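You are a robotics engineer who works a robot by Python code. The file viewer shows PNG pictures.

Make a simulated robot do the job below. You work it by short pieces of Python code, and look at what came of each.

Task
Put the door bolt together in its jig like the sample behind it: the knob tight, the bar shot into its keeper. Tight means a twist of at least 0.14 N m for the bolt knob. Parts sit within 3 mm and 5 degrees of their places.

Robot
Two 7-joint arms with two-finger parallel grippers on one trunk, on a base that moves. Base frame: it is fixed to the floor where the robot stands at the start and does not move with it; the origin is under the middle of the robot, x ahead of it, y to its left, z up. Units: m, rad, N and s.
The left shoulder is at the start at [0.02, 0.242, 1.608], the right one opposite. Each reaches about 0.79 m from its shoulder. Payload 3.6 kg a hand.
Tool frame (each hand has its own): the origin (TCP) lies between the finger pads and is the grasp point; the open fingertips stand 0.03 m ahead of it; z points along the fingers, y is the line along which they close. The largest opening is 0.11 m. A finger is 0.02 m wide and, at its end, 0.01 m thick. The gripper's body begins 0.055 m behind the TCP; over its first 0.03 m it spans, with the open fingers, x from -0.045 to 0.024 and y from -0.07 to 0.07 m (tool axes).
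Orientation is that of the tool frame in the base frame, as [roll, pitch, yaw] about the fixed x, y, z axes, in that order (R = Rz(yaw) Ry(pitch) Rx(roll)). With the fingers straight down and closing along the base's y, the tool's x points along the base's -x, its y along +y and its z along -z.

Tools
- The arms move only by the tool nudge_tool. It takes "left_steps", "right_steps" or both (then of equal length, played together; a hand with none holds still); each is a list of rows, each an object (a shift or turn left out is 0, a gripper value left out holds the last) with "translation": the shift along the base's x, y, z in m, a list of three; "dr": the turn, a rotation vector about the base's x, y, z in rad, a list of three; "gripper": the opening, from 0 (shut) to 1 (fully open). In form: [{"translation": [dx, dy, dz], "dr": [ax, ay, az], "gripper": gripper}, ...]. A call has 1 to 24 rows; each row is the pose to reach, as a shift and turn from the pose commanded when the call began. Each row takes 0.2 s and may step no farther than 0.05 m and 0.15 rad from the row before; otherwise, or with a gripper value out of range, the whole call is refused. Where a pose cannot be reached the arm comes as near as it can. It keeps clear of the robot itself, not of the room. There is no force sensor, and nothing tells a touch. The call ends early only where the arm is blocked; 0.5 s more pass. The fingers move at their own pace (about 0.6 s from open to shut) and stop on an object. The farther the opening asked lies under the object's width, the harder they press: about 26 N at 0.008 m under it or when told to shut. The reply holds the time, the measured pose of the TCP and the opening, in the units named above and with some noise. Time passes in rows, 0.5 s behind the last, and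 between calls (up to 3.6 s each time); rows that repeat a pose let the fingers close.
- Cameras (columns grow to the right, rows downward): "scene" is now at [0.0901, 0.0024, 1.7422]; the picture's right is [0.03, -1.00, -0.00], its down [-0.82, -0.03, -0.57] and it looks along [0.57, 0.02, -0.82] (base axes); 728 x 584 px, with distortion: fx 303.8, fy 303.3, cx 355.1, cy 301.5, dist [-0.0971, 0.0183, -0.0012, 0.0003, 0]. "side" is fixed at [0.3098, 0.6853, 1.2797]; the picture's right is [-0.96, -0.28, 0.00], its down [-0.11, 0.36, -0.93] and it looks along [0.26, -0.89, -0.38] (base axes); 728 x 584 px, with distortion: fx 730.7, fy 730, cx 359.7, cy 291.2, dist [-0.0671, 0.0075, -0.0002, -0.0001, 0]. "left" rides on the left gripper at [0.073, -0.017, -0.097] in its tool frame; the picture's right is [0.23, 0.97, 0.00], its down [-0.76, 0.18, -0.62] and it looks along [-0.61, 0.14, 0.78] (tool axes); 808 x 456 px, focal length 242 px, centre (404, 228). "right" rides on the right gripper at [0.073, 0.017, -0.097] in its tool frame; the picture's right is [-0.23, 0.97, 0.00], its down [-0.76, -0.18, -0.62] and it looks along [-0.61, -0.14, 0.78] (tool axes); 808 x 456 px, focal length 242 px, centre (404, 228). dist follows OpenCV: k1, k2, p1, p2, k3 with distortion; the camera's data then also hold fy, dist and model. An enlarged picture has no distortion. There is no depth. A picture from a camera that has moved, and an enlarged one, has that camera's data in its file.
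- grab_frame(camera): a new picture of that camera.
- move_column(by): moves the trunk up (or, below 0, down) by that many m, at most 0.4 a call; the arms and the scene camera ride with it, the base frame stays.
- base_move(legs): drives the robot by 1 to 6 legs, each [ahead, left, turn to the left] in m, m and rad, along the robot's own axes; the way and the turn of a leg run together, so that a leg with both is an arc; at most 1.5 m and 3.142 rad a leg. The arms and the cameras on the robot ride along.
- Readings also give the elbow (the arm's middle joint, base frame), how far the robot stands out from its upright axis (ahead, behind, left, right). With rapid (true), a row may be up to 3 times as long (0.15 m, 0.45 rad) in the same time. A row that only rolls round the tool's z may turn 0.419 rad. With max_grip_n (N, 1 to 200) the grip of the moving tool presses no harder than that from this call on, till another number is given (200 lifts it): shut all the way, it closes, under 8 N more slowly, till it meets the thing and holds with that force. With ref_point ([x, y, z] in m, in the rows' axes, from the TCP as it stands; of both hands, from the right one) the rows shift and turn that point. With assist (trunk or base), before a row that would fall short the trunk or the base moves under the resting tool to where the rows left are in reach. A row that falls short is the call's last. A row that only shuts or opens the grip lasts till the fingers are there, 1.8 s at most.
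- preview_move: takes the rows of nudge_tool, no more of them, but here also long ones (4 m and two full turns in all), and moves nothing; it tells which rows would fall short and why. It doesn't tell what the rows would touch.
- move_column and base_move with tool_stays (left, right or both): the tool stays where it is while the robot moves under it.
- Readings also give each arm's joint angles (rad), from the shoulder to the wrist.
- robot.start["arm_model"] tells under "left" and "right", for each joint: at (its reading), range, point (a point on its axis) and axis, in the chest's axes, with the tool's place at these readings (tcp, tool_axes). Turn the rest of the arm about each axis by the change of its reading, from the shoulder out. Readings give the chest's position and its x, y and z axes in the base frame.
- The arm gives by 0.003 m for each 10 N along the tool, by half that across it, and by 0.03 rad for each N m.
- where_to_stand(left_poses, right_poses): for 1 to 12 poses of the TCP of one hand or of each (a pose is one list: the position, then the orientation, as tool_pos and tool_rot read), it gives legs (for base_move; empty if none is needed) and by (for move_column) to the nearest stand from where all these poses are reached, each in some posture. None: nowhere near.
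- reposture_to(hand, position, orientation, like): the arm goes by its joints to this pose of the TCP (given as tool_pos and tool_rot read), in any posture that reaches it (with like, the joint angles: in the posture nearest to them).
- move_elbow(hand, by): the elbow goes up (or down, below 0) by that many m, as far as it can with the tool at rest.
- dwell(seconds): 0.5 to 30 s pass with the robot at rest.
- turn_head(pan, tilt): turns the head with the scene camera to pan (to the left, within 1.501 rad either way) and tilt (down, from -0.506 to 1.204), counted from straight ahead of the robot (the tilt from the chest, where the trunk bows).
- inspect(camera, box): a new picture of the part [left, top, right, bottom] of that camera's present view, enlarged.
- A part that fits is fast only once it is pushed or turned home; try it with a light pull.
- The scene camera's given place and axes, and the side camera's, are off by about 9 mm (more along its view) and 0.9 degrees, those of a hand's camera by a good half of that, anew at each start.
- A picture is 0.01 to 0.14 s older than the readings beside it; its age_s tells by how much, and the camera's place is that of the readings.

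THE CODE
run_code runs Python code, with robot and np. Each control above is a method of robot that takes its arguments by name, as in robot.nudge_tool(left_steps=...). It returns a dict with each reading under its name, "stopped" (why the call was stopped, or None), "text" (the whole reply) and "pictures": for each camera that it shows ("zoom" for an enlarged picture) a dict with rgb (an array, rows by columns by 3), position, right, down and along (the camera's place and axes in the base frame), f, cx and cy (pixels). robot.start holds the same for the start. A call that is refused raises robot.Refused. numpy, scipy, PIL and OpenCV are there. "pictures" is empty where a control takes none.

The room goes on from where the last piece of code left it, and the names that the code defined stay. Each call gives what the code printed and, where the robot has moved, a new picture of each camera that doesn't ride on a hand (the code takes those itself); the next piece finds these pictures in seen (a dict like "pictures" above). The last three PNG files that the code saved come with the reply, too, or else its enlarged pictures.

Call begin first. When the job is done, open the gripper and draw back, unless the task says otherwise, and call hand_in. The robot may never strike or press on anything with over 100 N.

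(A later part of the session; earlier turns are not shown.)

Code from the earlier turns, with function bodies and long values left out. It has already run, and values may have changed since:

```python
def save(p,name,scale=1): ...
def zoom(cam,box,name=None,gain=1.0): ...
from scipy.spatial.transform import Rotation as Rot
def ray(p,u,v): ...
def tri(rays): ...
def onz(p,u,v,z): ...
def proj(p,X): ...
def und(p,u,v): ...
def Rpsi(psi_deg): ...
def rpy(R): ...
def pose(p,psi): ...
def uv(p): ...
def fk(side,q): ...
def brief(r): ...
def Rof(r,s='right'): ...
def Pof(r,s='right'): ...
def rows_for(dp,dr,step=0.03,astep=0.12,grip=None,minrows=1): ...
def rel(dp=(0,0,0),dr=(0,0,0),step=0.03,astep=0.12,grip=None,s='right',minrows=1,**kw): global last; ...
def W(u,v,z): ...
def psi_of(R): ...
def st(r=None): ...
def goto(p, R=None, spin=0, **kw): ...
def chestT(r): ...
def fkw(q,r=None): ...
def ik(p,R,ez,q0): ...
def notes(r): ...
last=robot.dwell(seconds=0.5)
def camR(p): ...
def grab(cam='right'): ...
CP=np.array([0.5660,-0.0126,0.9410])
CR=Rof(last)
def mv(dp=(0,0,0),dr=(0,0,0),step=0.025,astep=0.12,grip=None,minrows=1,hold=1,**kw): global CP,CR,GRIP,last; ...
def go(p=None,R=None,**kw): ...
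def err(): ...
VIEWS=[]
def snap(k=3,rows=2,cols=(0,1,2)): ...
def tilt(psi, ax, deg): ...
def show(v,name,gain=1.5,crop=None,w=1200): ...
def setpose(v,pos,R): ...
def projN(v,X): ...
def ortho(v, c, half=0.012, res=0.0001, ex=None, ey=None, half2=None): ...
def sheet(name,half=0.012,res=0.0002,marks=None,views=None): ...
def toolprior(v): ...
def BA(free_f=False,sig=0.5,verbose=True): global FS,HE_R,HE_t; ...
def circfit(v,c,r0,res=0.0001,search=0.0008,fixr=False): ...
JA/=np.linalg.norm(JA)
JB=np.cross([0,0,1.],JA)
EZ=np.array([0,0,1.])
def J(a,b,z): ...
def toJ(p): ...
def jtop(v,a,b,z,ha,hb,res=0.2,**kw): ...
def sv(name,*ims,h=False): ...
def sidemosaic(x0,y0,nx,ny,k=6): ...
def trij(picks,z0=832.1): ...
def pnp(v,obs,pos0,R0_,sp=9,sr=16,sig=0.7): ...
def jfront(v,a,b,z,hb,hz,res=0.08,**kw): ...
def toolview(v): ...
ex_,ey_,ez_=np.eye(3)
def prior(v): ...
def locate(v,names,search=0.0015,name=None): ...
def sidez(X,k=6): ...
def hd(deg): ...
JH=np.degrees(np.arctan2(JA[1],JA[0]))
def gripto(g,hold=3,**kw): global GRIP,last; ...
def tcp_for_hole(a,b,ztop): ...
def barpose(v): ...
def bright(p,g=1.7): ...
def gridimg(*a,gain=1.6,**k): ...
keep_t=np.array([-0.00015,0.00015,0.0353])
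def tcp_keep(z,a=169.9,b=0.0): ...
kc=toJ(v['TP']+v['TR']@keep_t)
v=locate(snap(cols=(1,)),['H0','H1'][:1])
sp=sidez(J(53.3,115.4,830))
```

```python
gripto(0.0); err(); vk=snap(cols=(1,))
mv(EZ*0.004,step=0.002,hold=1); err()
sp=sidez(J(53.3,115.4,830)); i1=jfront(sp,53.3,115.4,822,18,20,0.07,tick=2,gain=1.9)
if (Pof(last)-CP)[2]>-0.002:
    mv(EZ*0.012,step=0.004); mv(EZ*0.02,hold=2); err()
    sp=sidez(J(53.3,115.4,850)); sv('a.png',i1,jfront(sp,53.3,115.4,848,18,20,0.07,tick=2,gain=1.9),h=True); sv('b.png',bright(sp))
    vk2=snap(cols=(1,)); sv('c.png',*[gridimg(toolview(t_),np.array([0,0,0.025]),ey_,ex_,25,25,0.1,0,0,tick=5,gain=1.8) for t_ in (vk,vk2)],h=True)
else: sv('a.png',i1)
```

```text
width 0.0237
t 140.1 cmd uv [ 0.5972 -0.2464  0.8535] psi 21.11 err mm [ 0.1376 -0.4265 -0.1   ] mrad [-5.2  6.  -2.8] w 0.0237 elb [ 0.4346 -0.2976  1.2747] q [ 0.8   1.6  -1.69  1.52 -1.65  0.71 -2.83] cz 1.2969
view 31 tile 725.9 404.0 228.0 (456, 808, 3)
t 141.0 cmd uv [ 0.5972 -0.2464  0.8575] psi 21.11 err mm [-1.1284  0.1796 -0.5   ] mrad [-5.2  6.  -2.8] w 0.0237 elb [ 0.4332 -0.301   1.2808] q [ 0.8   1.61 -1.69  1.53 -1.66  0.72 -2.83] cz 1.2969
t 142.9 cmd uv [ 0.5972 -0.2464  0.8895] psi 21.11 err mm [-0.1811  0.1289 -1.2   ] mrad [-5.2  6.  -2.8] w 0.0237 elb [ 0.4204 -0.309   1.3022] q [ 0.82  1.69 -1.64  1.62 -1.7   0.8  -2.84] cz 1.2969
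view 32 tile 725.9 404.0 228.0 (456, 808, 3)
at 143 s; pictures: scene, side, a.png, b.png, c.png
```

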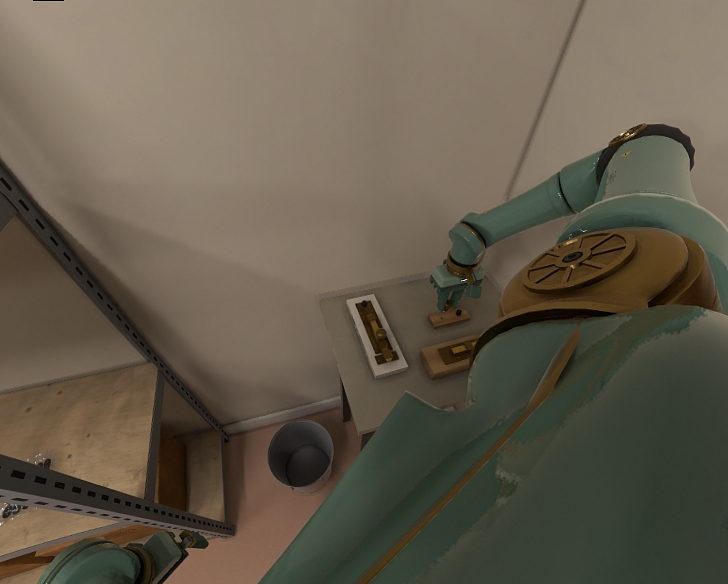

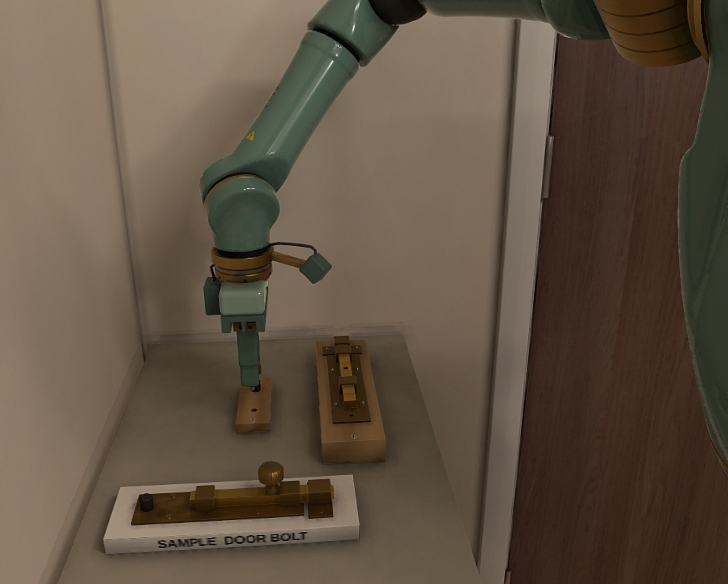

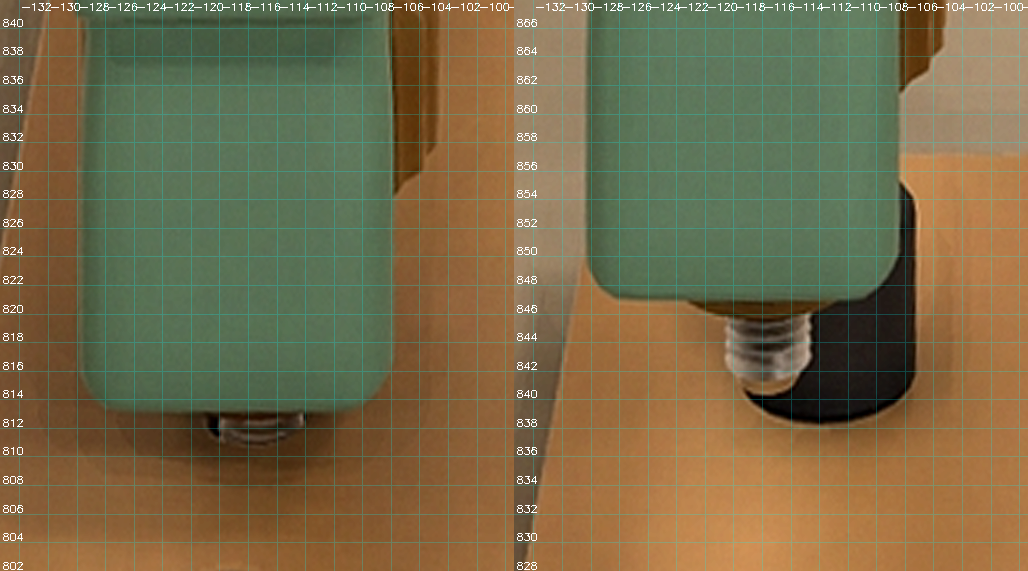

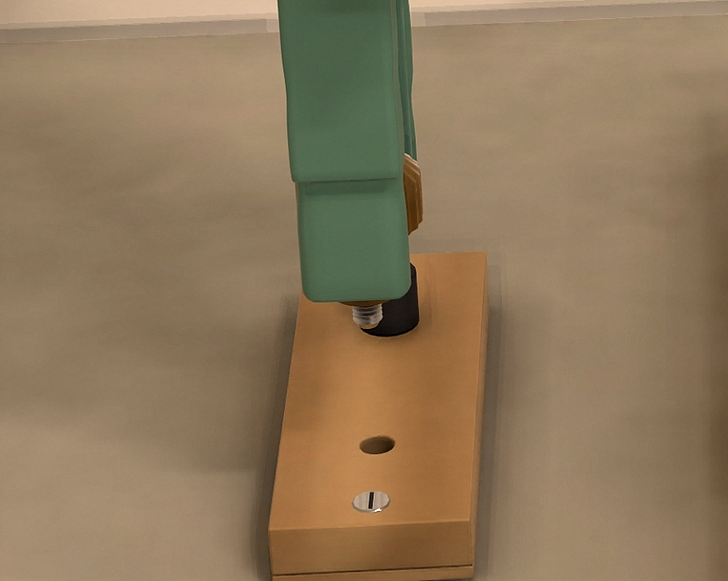

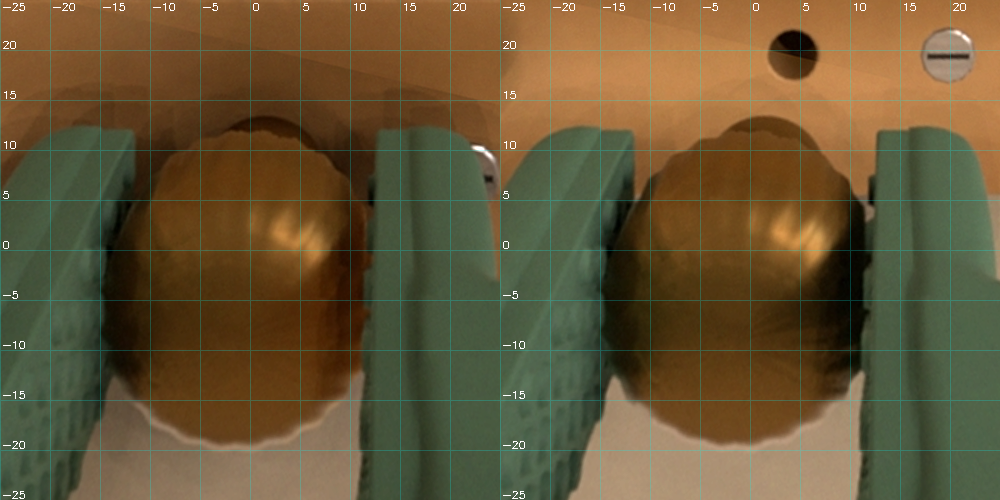

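```python
stud_t=np.array([-0.0001,0,0.0485])
go(J(53.3,115.4,920)); go(J(93.8,0.2,920)); err()
go(J(93.8,0.2,897.5),step=0.008,hold=3); err()
v=prior(snap()); show(v,'a.png'); sv('b.png',jtop(v,93.8,0,844.1,90,30,0.15))
sp=sidez(J(93.8,0,850)); sv('c.png',jfront(sp,93.8,0,850,18,14,0.05,tick=2,gain=1.9))
```

```text
t 145.4 cmd uv [ 0.4817 -0.2861  0.92  ] psi 21.11 err mm [ 1.0028 -0.3685 -1.3   ] mrad [-5.2  6.  -2.8] w 0.0237 elb [ 0.3517 -0.3397  1.3587] q [ 0.89  2.   -1.89  1.96 -1.83  0.61 -2.71] cz 1.2981
t 146.6 cmd uv [ 0.4817 -0.2861  0.8975] psi 21.11 err mm [ 0.8731 -0.4249 -0.8   ] mrad [-5.2  6.  -2.8] w 0.0237 elb [ 0.3614 -0.3379  1.345 ] q [ 0.89  1.93 -1.95  1.91 -1.85  0.54 -2.65] cz 1.2981
view 33 tile 726.1 -404.0 228.0 (456, 808, 3)
at 147 s; pictures: scene, side, a.png, b.png, c.png
```

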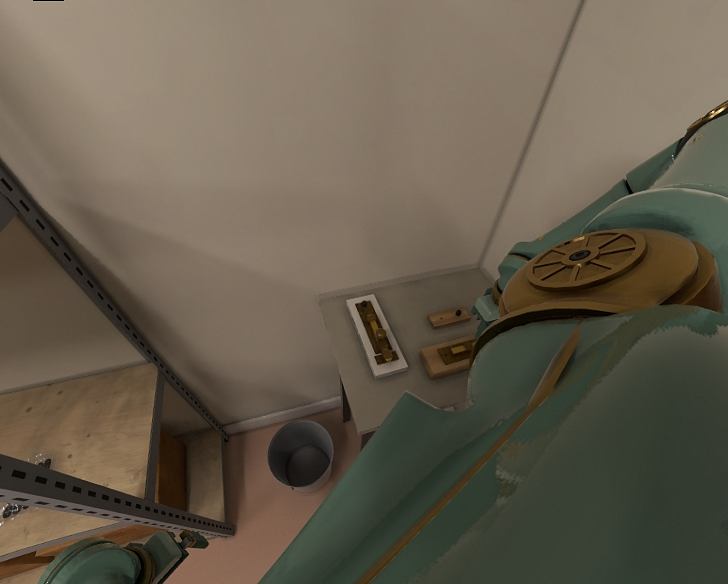

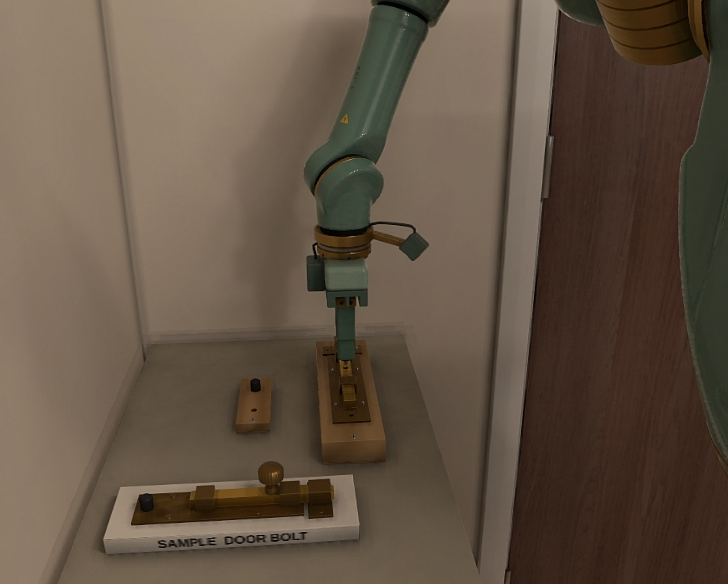

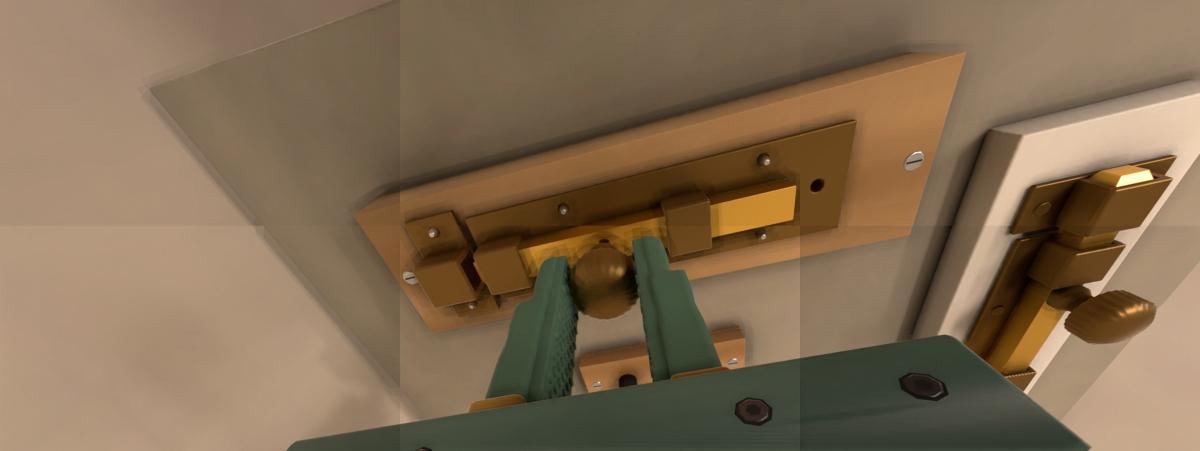

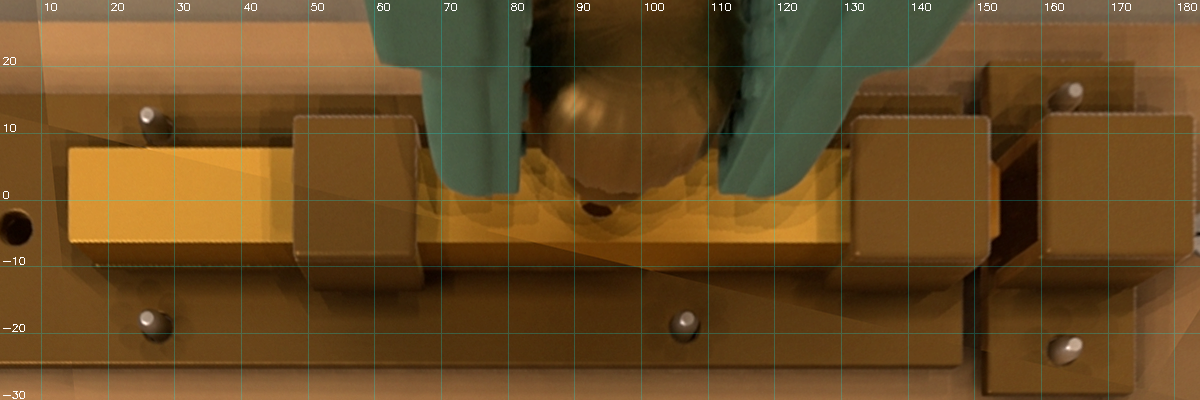

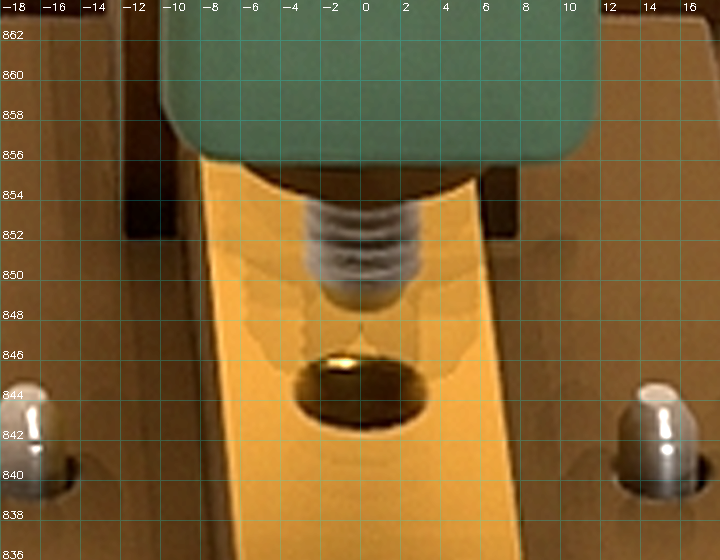

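```python
v=locate(VIEWS[33],['Q0','Q1','Q2','P0','J0'],search=0.0013,name='a.png'); s_=toJ(v['TP']+v['TR']@stud_t); print('stud',s_,v['TR'][:,2])
sv('b.png',jtop(v,93.8,0,844.1,15,10,0.04,tick=1),jtop(v,14.3,0,844.1,15,10,0.04,tick=1))
```

```text
Q0 offset J mm [-0.2   0.76  0.  ] score 3.59
   Q1 offset J mm [-0.19  0.89  0.  ] score 3.52
   Q2 offset J mm [0.04 0.65 0.  ] score 2.85
   P0 offset J mm [-0.25  0.65  0.  ] score 3.17
   J0 offset J mm [-0.07  0.82  0.  ] score 3.02
  tool J [ 94.2894  -0.2044 897.1819] cmd J [ 93.8   0.2 897.5] rot err mrad (a,b,z) [-7.3 -3.2 -0.6] res [-0.6  0.2 -0.6 -0.6  1.4  0.1 -0.7  0.1  0.6 -0.1]
stud [ 94.1866  -0.0474 848.6822] [ 0.0003  0.0024 -1.    ]
at 147 s; pictures: a.png, b.png
```

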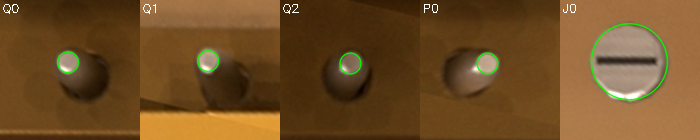

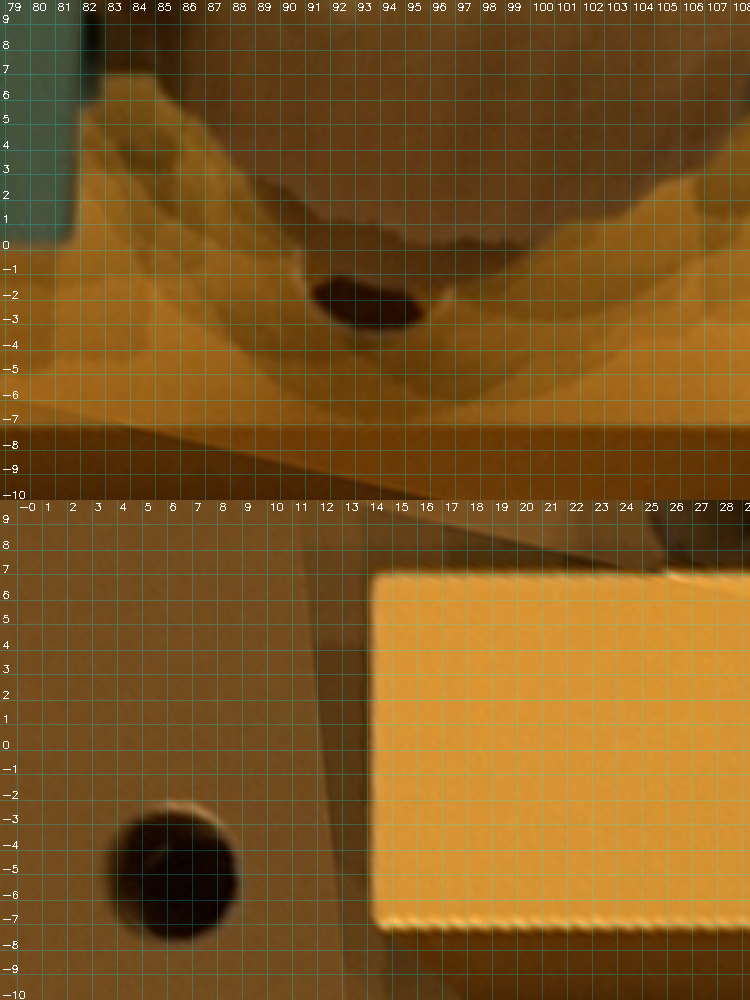

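```python
def knobz(names=('Q0','Q1','Q2','P0','J0'),quiet=True,search=0.0013,cols=(1,2),rows=2):
    import io,contextlib
    buf=io.StringIO()
    with contextlib.redirect_stdout(buf): v=locate(snap(cols=cols,rows=rows),list(names),search=search)
    print(buf.getvalue().strip().split('\n')[-1]); s_=toJ(v['TP']+v['TR']@stud_t); print('  stud',s_,'depth %.2f'%(844.1-s_[2]),'press %.2f mm'%((v['TP']-CP)[2]*1000)); return v
mv(-JA*0.0004-EZ*0.004,step=0.002); mv(-EZ*0.003,step=0.001,hold=2); err(); v=knobz()
sp=sidez(J(93.8,0,850)); i1=jfront(sp,93.8,0,848,14,12,0.05,tick=2,gain=1.9)
mv(-EZ*0.002,step=0.001,hold=2); err(); v=knobz()
sp=sidez(J(93.8,0,850)); sv('a.png',i1,jfront(sp,93.8,0,848,14,12,0.05,tick=2,gain=1.9),h=True)
```

```text
t 148.6 cmd uv [ 0.4817 -0.2857  0.8905] psi 21.11 err mm [-0.8354 -1.3353  0.2   ] mrad [-5.2  6.  -2.8] w 0.0237 elb [ 0.365  -0.3337  1.3422] q [ 0.89  1.91 -1.96  1.9  -1.86  0.52 -2.62] cz 1.2981
  tool J [ 94.0864   0.1354 890.6922] cmd J [ 93.4   0.2 890.5] rot err mrad (a,b,z) [-8.  -4.  -1.5] res [-1.   0.2 -0.9 -0.3  1.4  0.5 -0.2 -0.1  1.  -0.2]
  stud [ 94.0247   0.2603 842.1923] depth 1.91 press 0.19 mm
t 149.5 cmd uv [ 0.4817 -0.2857  0.8885] psi 21.11 err mm [ 0.1598  0.0998 -0.8   ] mrad [-7.1  5.3 -2.8] w 0.0237 elb [ 0.3667 -0.337   1.3433] q [ 0.89  1.9  -1.97  1.89 -1.86  0.52 -2.62] cz 1.2981
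  tool J [ 93.7149  -0.1473 888.4311] cmd J [ 93.4   0.2 888.5] rot err mrad (a,b,z) [-7.7 -4.8 -1.3] res [-1.2  0.2 -0.8 -0.5  1.4  0.3 -0.6  0.2  1.1 -0.2]
  stud [ 93.693   -0.0115 839.9312] depth 4.17 press -0.07 mm
at 150 s; pictures: scene, side, a.png
```

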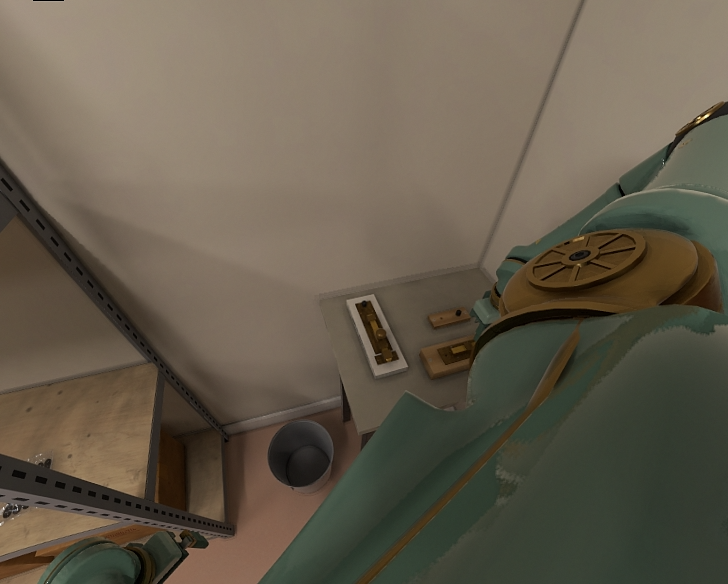

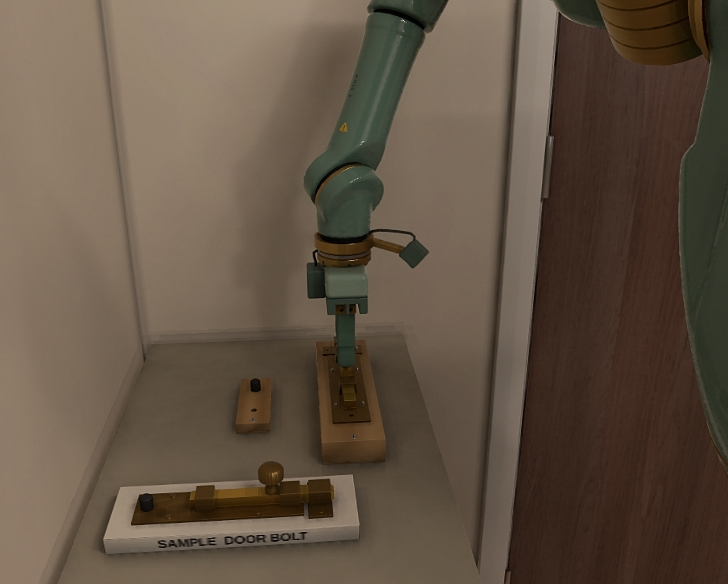

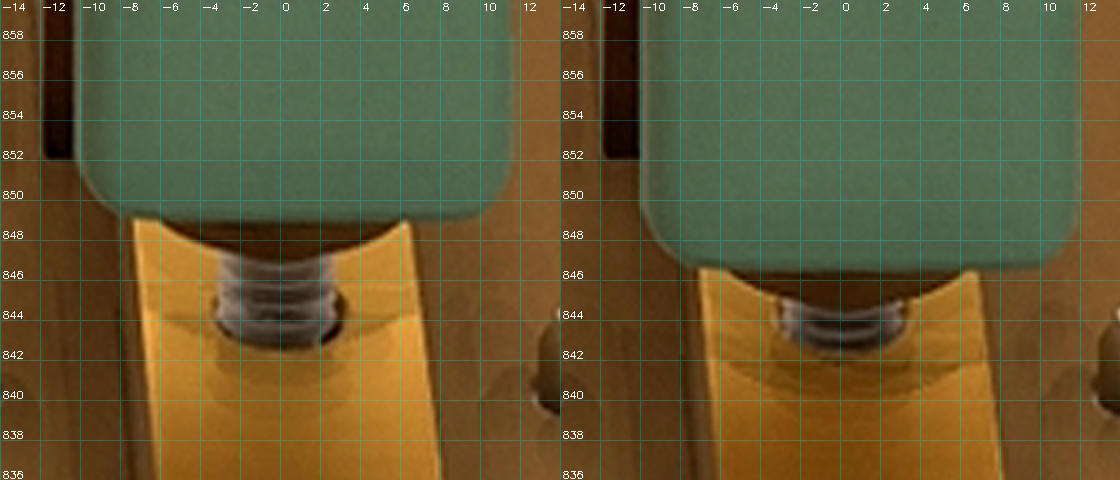

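```python
mv(-EZ*0.0025,step=0.001,hold=2); err(); v=knobz()
sp=sidez(J(93.8,0,850)); sv('a.png',jfront(sp,93.8,0,848,14,12,0.05,tick=2,gain=1.9))
```

```text
t 150.6 cmd uv [ 0.4817 -0.2857  0.886 ] psi 21.11 err mm [0.1598 0.0998 1.7   ] mrad [-7.1  5.3 -2.8] w 0.0237 elb [ 0.3667 -0.337   1.3433] q [ 0.89  1.9  -1.97  1.89 -1.86  0.52 -2.62] cz 1.2964
  tool J [ 93.7201  -0.1496 888.3776] cmd J [ 93.4   0.2 886. ] rot err mrad (a,b,z) [-7.4 -4.8 -1.3] res [-1.   0.3 -0.8 -0.5  1.1  0.4 -0.7  0.1  1.3 -0.3]
  stud [ 93.6979   0.0012 839.8777] depth 4.22 press 2.38 mm
at 151 s; pictures: scene, side, a.png
```

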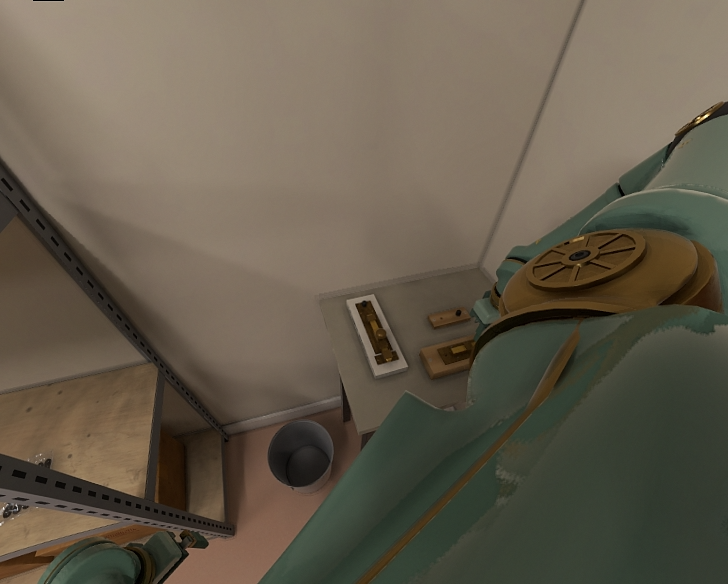

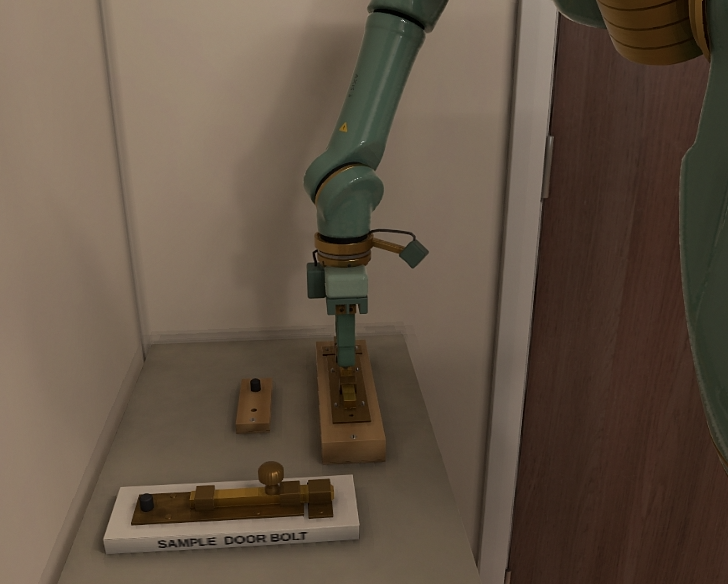

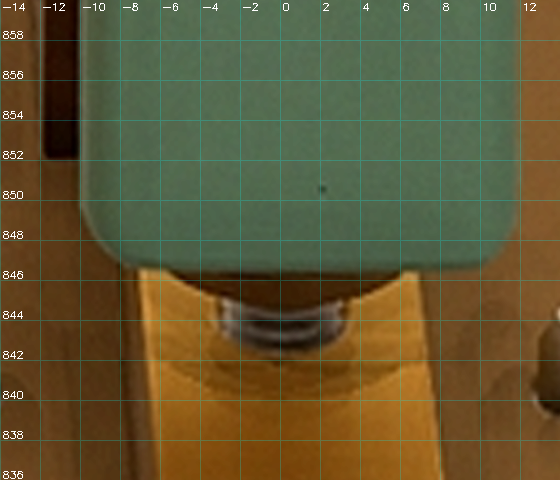

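```python
def spin(ang,dz=0.0,astep=0.14,hold=1,**kw):
    # ang>0: clockwise seen from above
    return mv(EZ*dz,CR[:,2]*ang,astep=astep,hold=hold,**kw)
TURN=0
for i in range(4):
    spin(1.35,-0.0002); TURN+=1.35; err()
v=prior(snap()); show(v,'a.png'); sp=sidez(J(93.8,0,850)); sv('b.png',jfront(sp,93.8,0,852,22,14,0.05,tick=2,gain=1.9))
```

```text
t 153.0 cmd uv [ 0.4817 -0.2857  0.8858] psi -56.24 err mm [-0.0065 -0.0496  1.6   ] mrad [-3.5  1.1  5. ] w 0.0237 elb [ 0.3516 -0.3456  1.3276] q [ 1.11  1.94 -2.11  1.89 -1.92  0.61 -1.33] cz 1.2962
t 155.3 cmd uv [ 0.4817 -0.2857  0.8856] psi -133.59 err mm [-0.3759 -0.4415  2.8   ] mrad [ 1.1 -0.4  3. ] w 0.0237 elb [ 0.3215 -0.3544  1.3145] q [ 1.34  2.01 -2.24  1.89 -1.99  0.74 -0.06] cz 1.2959
t 157.7 cmd uv [ 0.4817 -0.2857  0.8854] psi 149.06 err mm [-0.4153  0.0039  2.6   ] mrad [-1.6 -6.   3. ] w 0.0237 elb [ 0.2852 -0.3606  1.2788] q [ 1.62  2.12 -2.35  1.9  -2.13  0.95  1.17] cz 1.2963
t 160.3 cmd uv [ 0.4817 -0.2857  0.8852] psi 71.71 err mm [-0.7509  0.2436  0.4   ] mrad [-2.5 -2.8 -0.1] w 0.0237 elb [ 0.2431 -0.3549  1.2266] q [ 1.88  2.29 -2.37  1.9  -2.31  1.24  2.32] cz 1.2945
view 37 tile 726.1 -404.0 228.0 (456, 808, 3)
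at 160 s; pictures: scene, side, a.png, b.png
```

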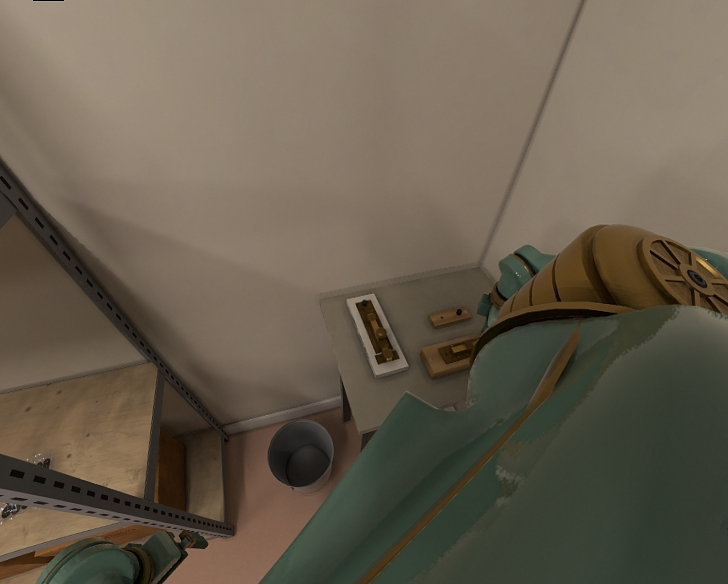

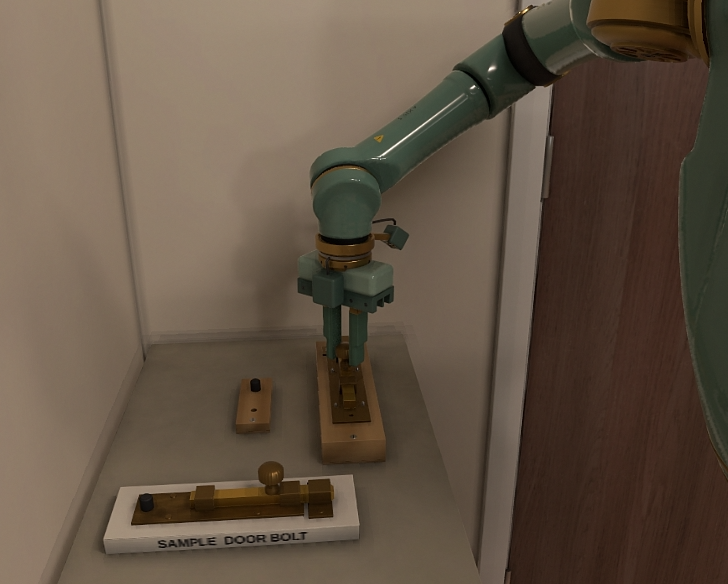

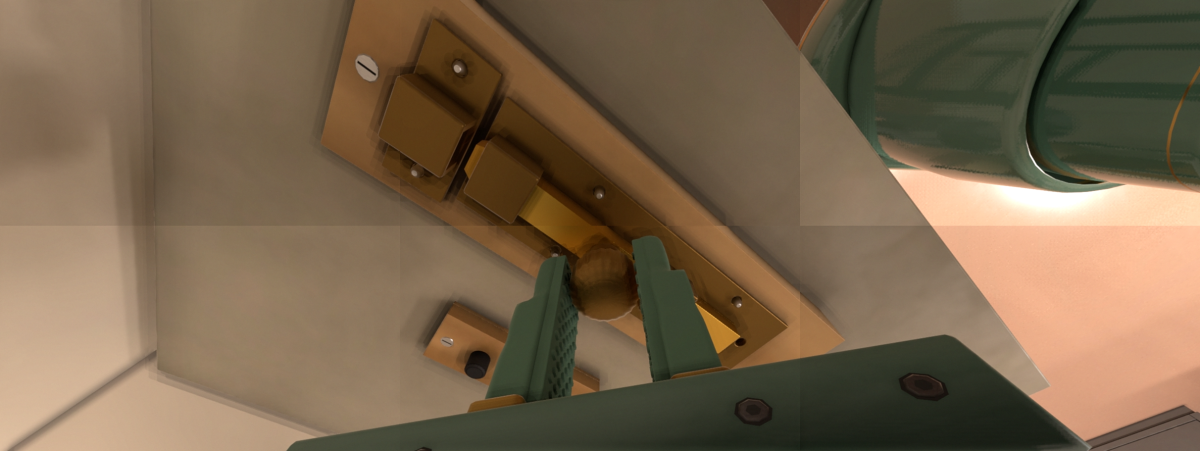

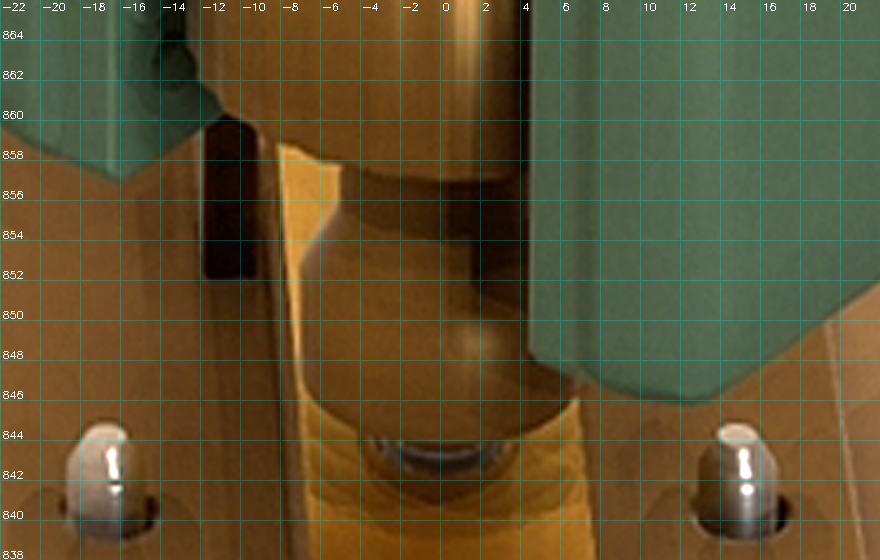

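```python
v=locate(VIEWS[37],['Q0','Q2','P0','P1','J1'],search=0.0013); print(toJ(v['TP']+v['TR']@stud_t))
def collar(name=None):
    sp=sidez(J(93.8,0,850)); im=jfront(sp,93.8,0,851,15,13,0.05,tick=2,gain=1.9)
    if name: sv(name,im)
    return im
def setz(z,**kw): return mv(EZ*(z/1000-CP[2]),**kw)
setz(887.4); gripto(0.33); i0=collar()
spin(-5.4,astep=0.3); err(); i1=collar()
gripto(0.0); setz(886.2); err()
for i in range(3):
    spin(1.8,-0.0003); TURN+=1.8; err()
i2=collar(); sv('a.png',i0,i1,h=True); sv('b.png',i2)
```

```text
Q0 offset J mm [ 0.2  -0.18  0.  ] score 3.34
   Q2 offset J mm [-0.14 -0.39  0.  ] score 2.78
   P0 offset J mm [-0.94 -0.5   0.  ] score 3.55
   P1 offset J mm [-0.75 -0.46  0.  ] score 2.94
   J1 offset J mm [-0.44 -0.77  0.  ] score 2.65
  tool J [ 93.5655  -0.1272 886.7837] cmd J [ 93.4   0.2 885.2] rot err mrad (a,b,z) [ 1.6 -2.9  2.2] res [ 0.5 -0.1  1.   1.2 -3.4 -1.5 -1.1 -2.1  2.   4.3]
[ 93.3707   0.4221 838.2871]
  width 0.0368
t 166.2 cmd uv [ 0.4817 -0.2857  0.8874] psi 21.11 err mm [ 1.2425 -0.9715  0.1   ] mrad [-2.8  2.6  0.2] w 0.0368 elb [ 0.3692 -0.336   1.3432] q [ 0.84  1.9  -1.94  1.9  -1.85  0.49 -2.61] cz 1.2942
  width 0.0235
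t 167.6 cmd uv [ 0.4817 -0.2857  0.8862] psi 21.11 err mm [-0.5648  0.1703  2.4   ] mrad [-2.8  2.6  1.2] w 0.0235 elb [ 0.3703 -0.3361  1.3423] q [ 0.84  1.91 -1.94  1.9  -1.84  0.49 -2.62] cz 1.295
t 170.6 cmd uv [ 0.4817 -0.2857  0.8859] psi -82.02 err mm [-0.1757  0.3395  2.3   ] mrad [-0.7  4.4 -3. ] w 0.0235 elb [ 0.343  -0.3446  1.3236] q [ 1.17  1.96 -2.14  1.89 -1.92  0.64 -0.9 ] cz 1.2969
t 173.6 cmd uv [ 0.4817 -0.2857  0.8856] psi 174.84 err mm [-0.4886 -0.1821  1.6   ] mrad [-0.6 -7.7 -3. ] w 0.0235 elb [ 0.3012 -0.3556  1.2898] q [ 1.5   2.06 -2.31  1.89 -2.07  0.85  0.78] cz 1.2969
t 176.6 cmd uv [ 0.4817 -0.2857  0.8853] psi 71.71 err mm [-0.6381 -0.0158  1.5   ] mrad [-4.7 -3.1  0.9] w 0.0235 elb [ 0.2468 -0.3574  1.2337] q [ 1.87  2.27 -2.38  1.9  -2.3   1.21  2.34] cz 1.2958
at 177 s; pictures: scene, side, a.png, b.png
```

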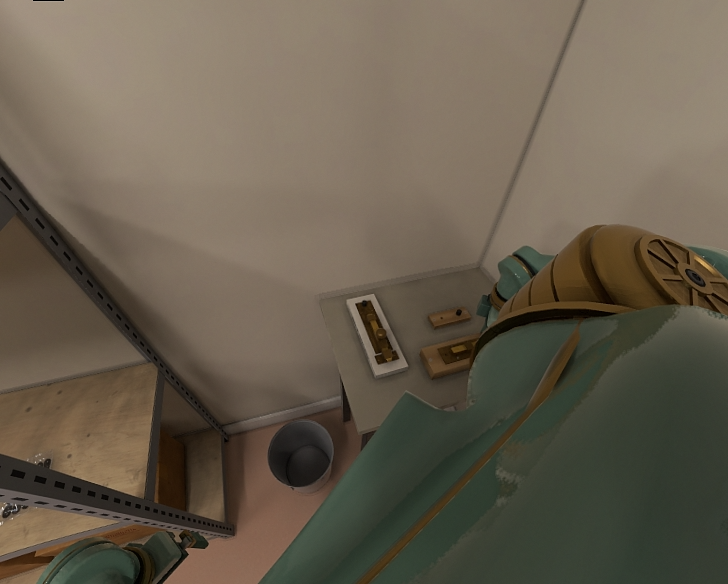

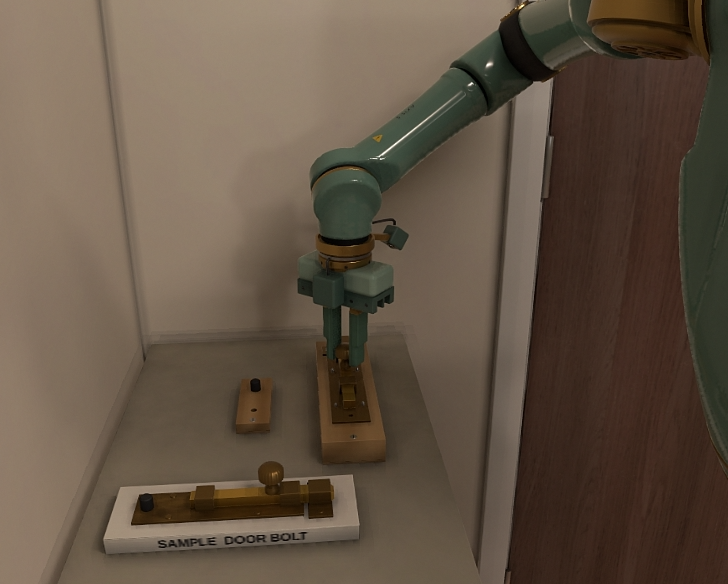

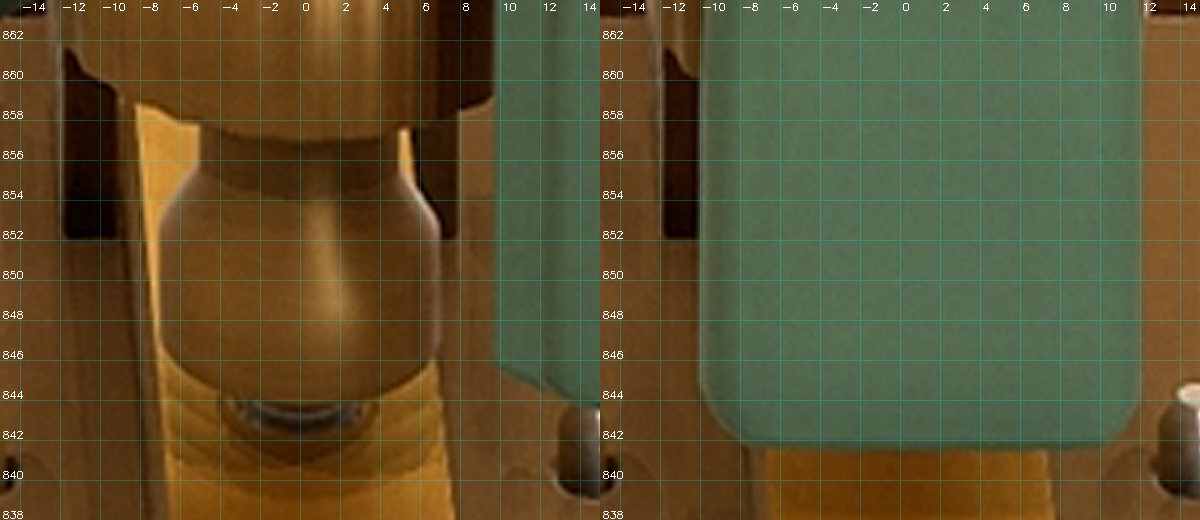

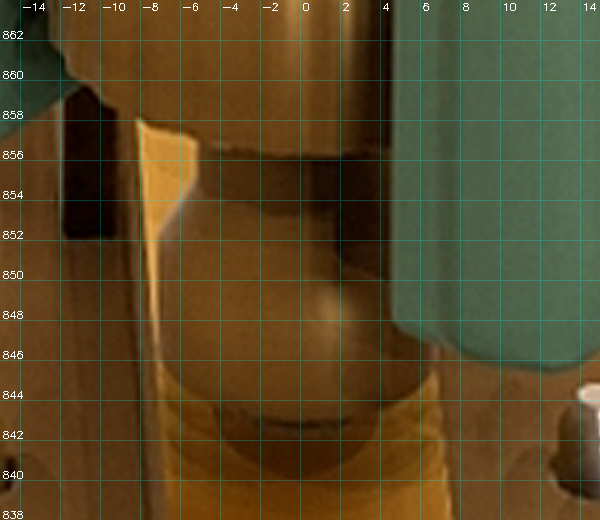

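```python
def inhand():
    p=robot.inspect(camera='right',box=[340,150,340+808/6,150+456/6])['pictures']['zoom']; return toolview(p)
def ihimg(t): return gridimg(t,np.array([-0.004,0,0.022]),ey_,ex_,17,17,0.085,0,0,tick=5,gain=2.0)
def regrip(z,back=5.4):
    setz(z); gripto(0.33); im=collar(); spin(-back,astep=0.3); gripto(0.0); setz(z-1.0); err(); return im
i0=regrip(886.6); h0=inhand()
for i in range(3):
    spin(1.8,-0.0003); TURN+=1.8; err()
h1=inhand(); i1=collar(); sv('a.png',i0,i1,h=True); sv('b.png',ihimg(h0),ihimg(h1),h=True); print(TURN/2/np.pi)
```

```text
width 0.0366
  width 0.0236
t 183.8 cmd uv [ 0.4817 -0.2857  0.8856] psi 21.11 err mm [-0.6014  0.0772  0.2   ] mrad [-3.8  2.3  2.2] w 0.0236 elb [ 0.3682 -0.336   1.3382] q [ 0.86  1.89 -1.96  1.89 -1.86  0.49 -2.6 ] cz 1.2975
t 186.9 cmd uv [ 0.4817 -0.2857  0.8853] psi -82.02 err mm [-0.545  -0.0524  0.1   ] mrad [ 2.7  1.8 -2. ] w 0.0236 elb [ 0.3429 -0.3461  1.3258] q [ 1.17  1.95 -2.15  1.89 -1.92  0.63 -0.9 ] cz 1.2968
t 190.1 cmd uv [ 0.4817 -0.2857  0.885 ] psi 174.84 err mm [ 0.0724 -0.9405  0.6   ] mrad [-0.3 -4.7 -2. ] w 0.0236 elb [ 0.3027 -0.3578  1.2906] q [ 1.48  2.07 -2.29  1.9  -2.06  0.84  0.78] cz 1.2941
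t 193.0 cmd uv [ 0.4817 -0.2857  0.8847] psi 71.71 err mm [ 0.3121 -0.605   0.5   ] mrad [-3.1 -4.7  1.9] w 0.0236 elb [ 0.2438 -0.3575  1.231 ] q [ 1.87  2.27 -2.39  1.9  -2.3   1.21  2.34] cz 1.2952
2.578310078088705
at 193 s; pictures: scene, side, a.png, b.png
```

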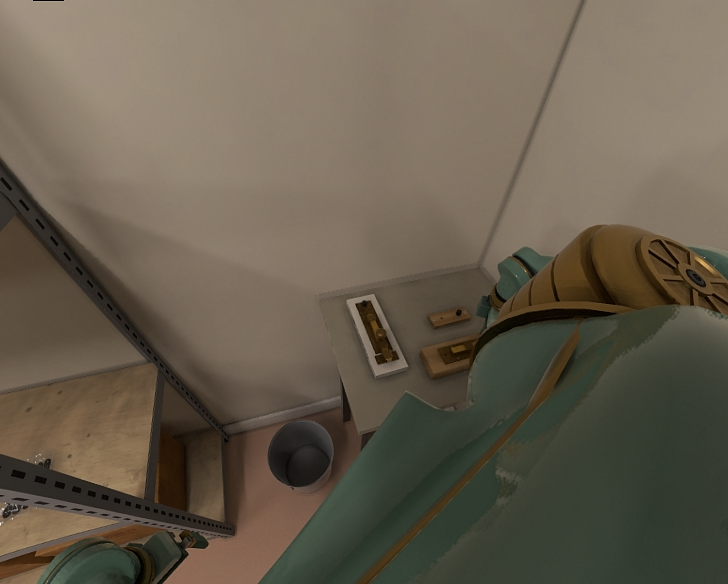

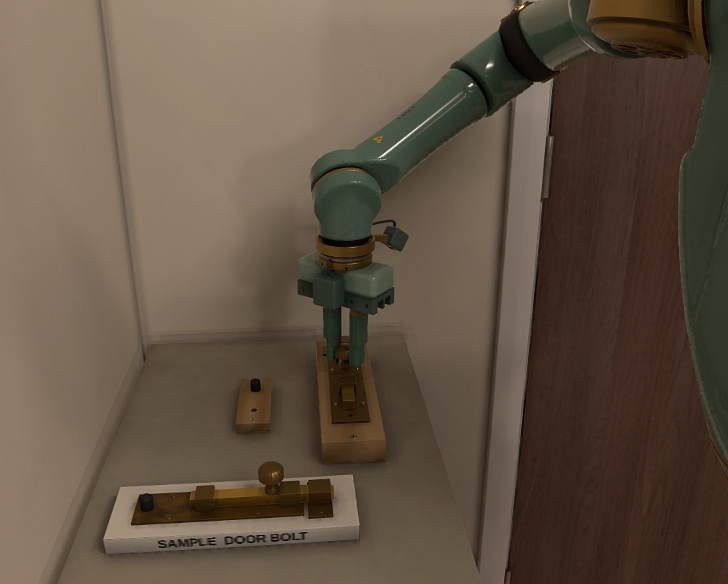

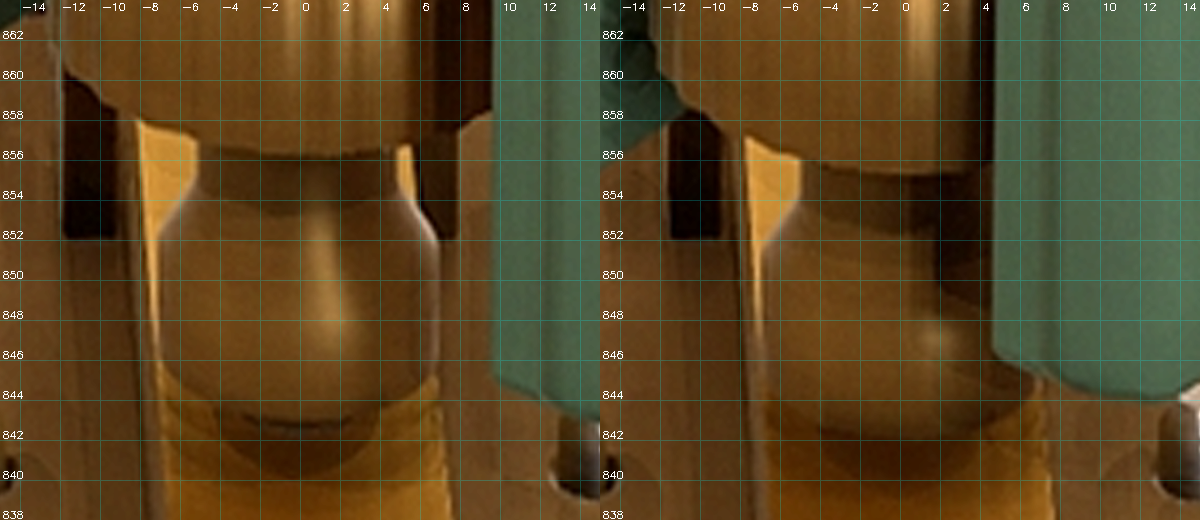

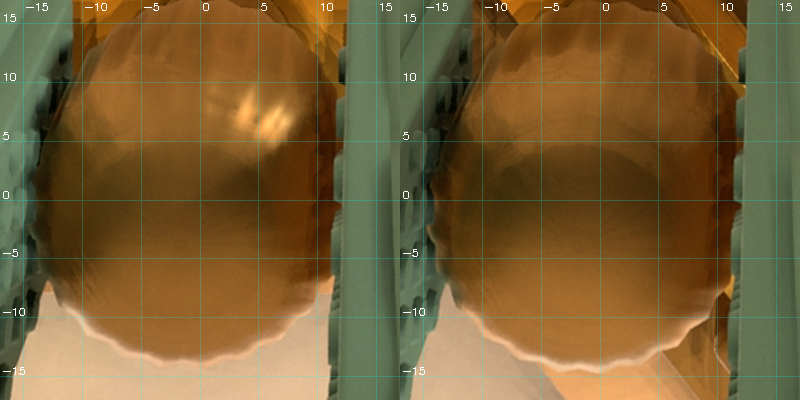

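```python
def lag():
    r1=Rot.from_matrix(Rof(last)@CR.T).as_rotvec()[2]*1000; return r1
i0=regrip(885.7); hs=[inhand()]; 
for i in range(6):
    spin(0.9,-0.00015); TURN+=0.9; err(); hs.append(inhand())
    if lag()>9: print('lag!'); break
i1=collar(); sv('a.png',i0,i1,h=True); print(TURN/2/np.pi)
def rim(t): return gridimg(t,np.array([-0.0135,0,0.022]),ey_,ex_,15,5.5,0.05,0,0,tick=5,gain=2.0)
sv('b.png',*[rim(t) for t in hs])
```

```text
width 0.0365
  width 0.0237
t 200.1 cmd uv [ 0.4817 -0.2857  0.8847] psi 21.11 err mm [0.6222 0.4551 0.2   ] mrad [-2.5  1.7  2.2] w 0.0237 elb [ 0.3715 -0.3316  1.3396] q [ 0.84  1.9  -1.94  1.89 -1.85  0.48 -2.6 ] cz 1.2951
t 201.9 cmd uv [ 0.4817 -0.2857  0.8846] psi -30.46 err mm [0.3995 0.4353 0.25  ] mrad [-5.9  2.5  1. ] w 0.0237 elb [ 0.3602 -0.3373  1.3326] q [ 0.99  1.92 -2.04  1.89 -1.88  0.56 -1.74] cz 1.2955
t 203.7 cmd uv [ 0.4817 -0.2857  0.8844] psi -82.02 err mm [-0.545  -0.0524 -0.2   ] mrad [-1.4  2.3 -1. ] w 0.0237 elb [ 0.345  -0.3455  1.3248] q [ 1.14  1.95 -2.13  1.89 -1.92  0.62 -0.89] cz 1.2949
t 205.5 cmd uv [ 0.4817 -0.2857  0.8843] psi -133.59 err mm [-0.6578  0.2069 -0.25  ] mrad [1.  2.4 3. ] w 0.0237 elb [ 0.3316 -0.3511  1.3154] q [ 1.27  1.99 -2.2   1.9  -1.97  0.7  -0.04] cz 1.2924
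t 207.5 cmd uv [ 0.4817 -0.2857  0.8841] psi 174.84 err mm [-0.4915  0.3564 -0.3   ] mrad [ 0.9 -1.8  2. ] w 0.0237 elb [ 0.3046 -0.3577  1.2925] q [ 1.51  2.05 -2.33  1.88 -2.06  0.84  0.78] cz 1.2989
t 209.2 cmd uv [ 0.4817 -0.2857  0.884 ] psi 123.28 err mm [ 0.4615 -0.7714 -0.35  ] mrad [-2.7 -2.   2. ] w 0.0237 elb [ 0.2773 -0.3605  1.2661] q [ 1.68  2.15 -2.37  1.89 -2.16  1.    1.58] cz 1.2965
t 210.9 cmd uv [ 0.4817 -0.2857  0.8838] psi 71.71 err mm [ 0.0724 -0.9405 -0.3   ] mrad [-3.7 -6.6  3.9] w 0.0237 elb [ 0.248  -0.358   1.2365] q [ 1.84  2.26 -2.38  1.9  -2.28  1.18  2.37] cz 1.295
3.4377467707849383
at 211 s; pictures: scene, side, a.png, b.png
```

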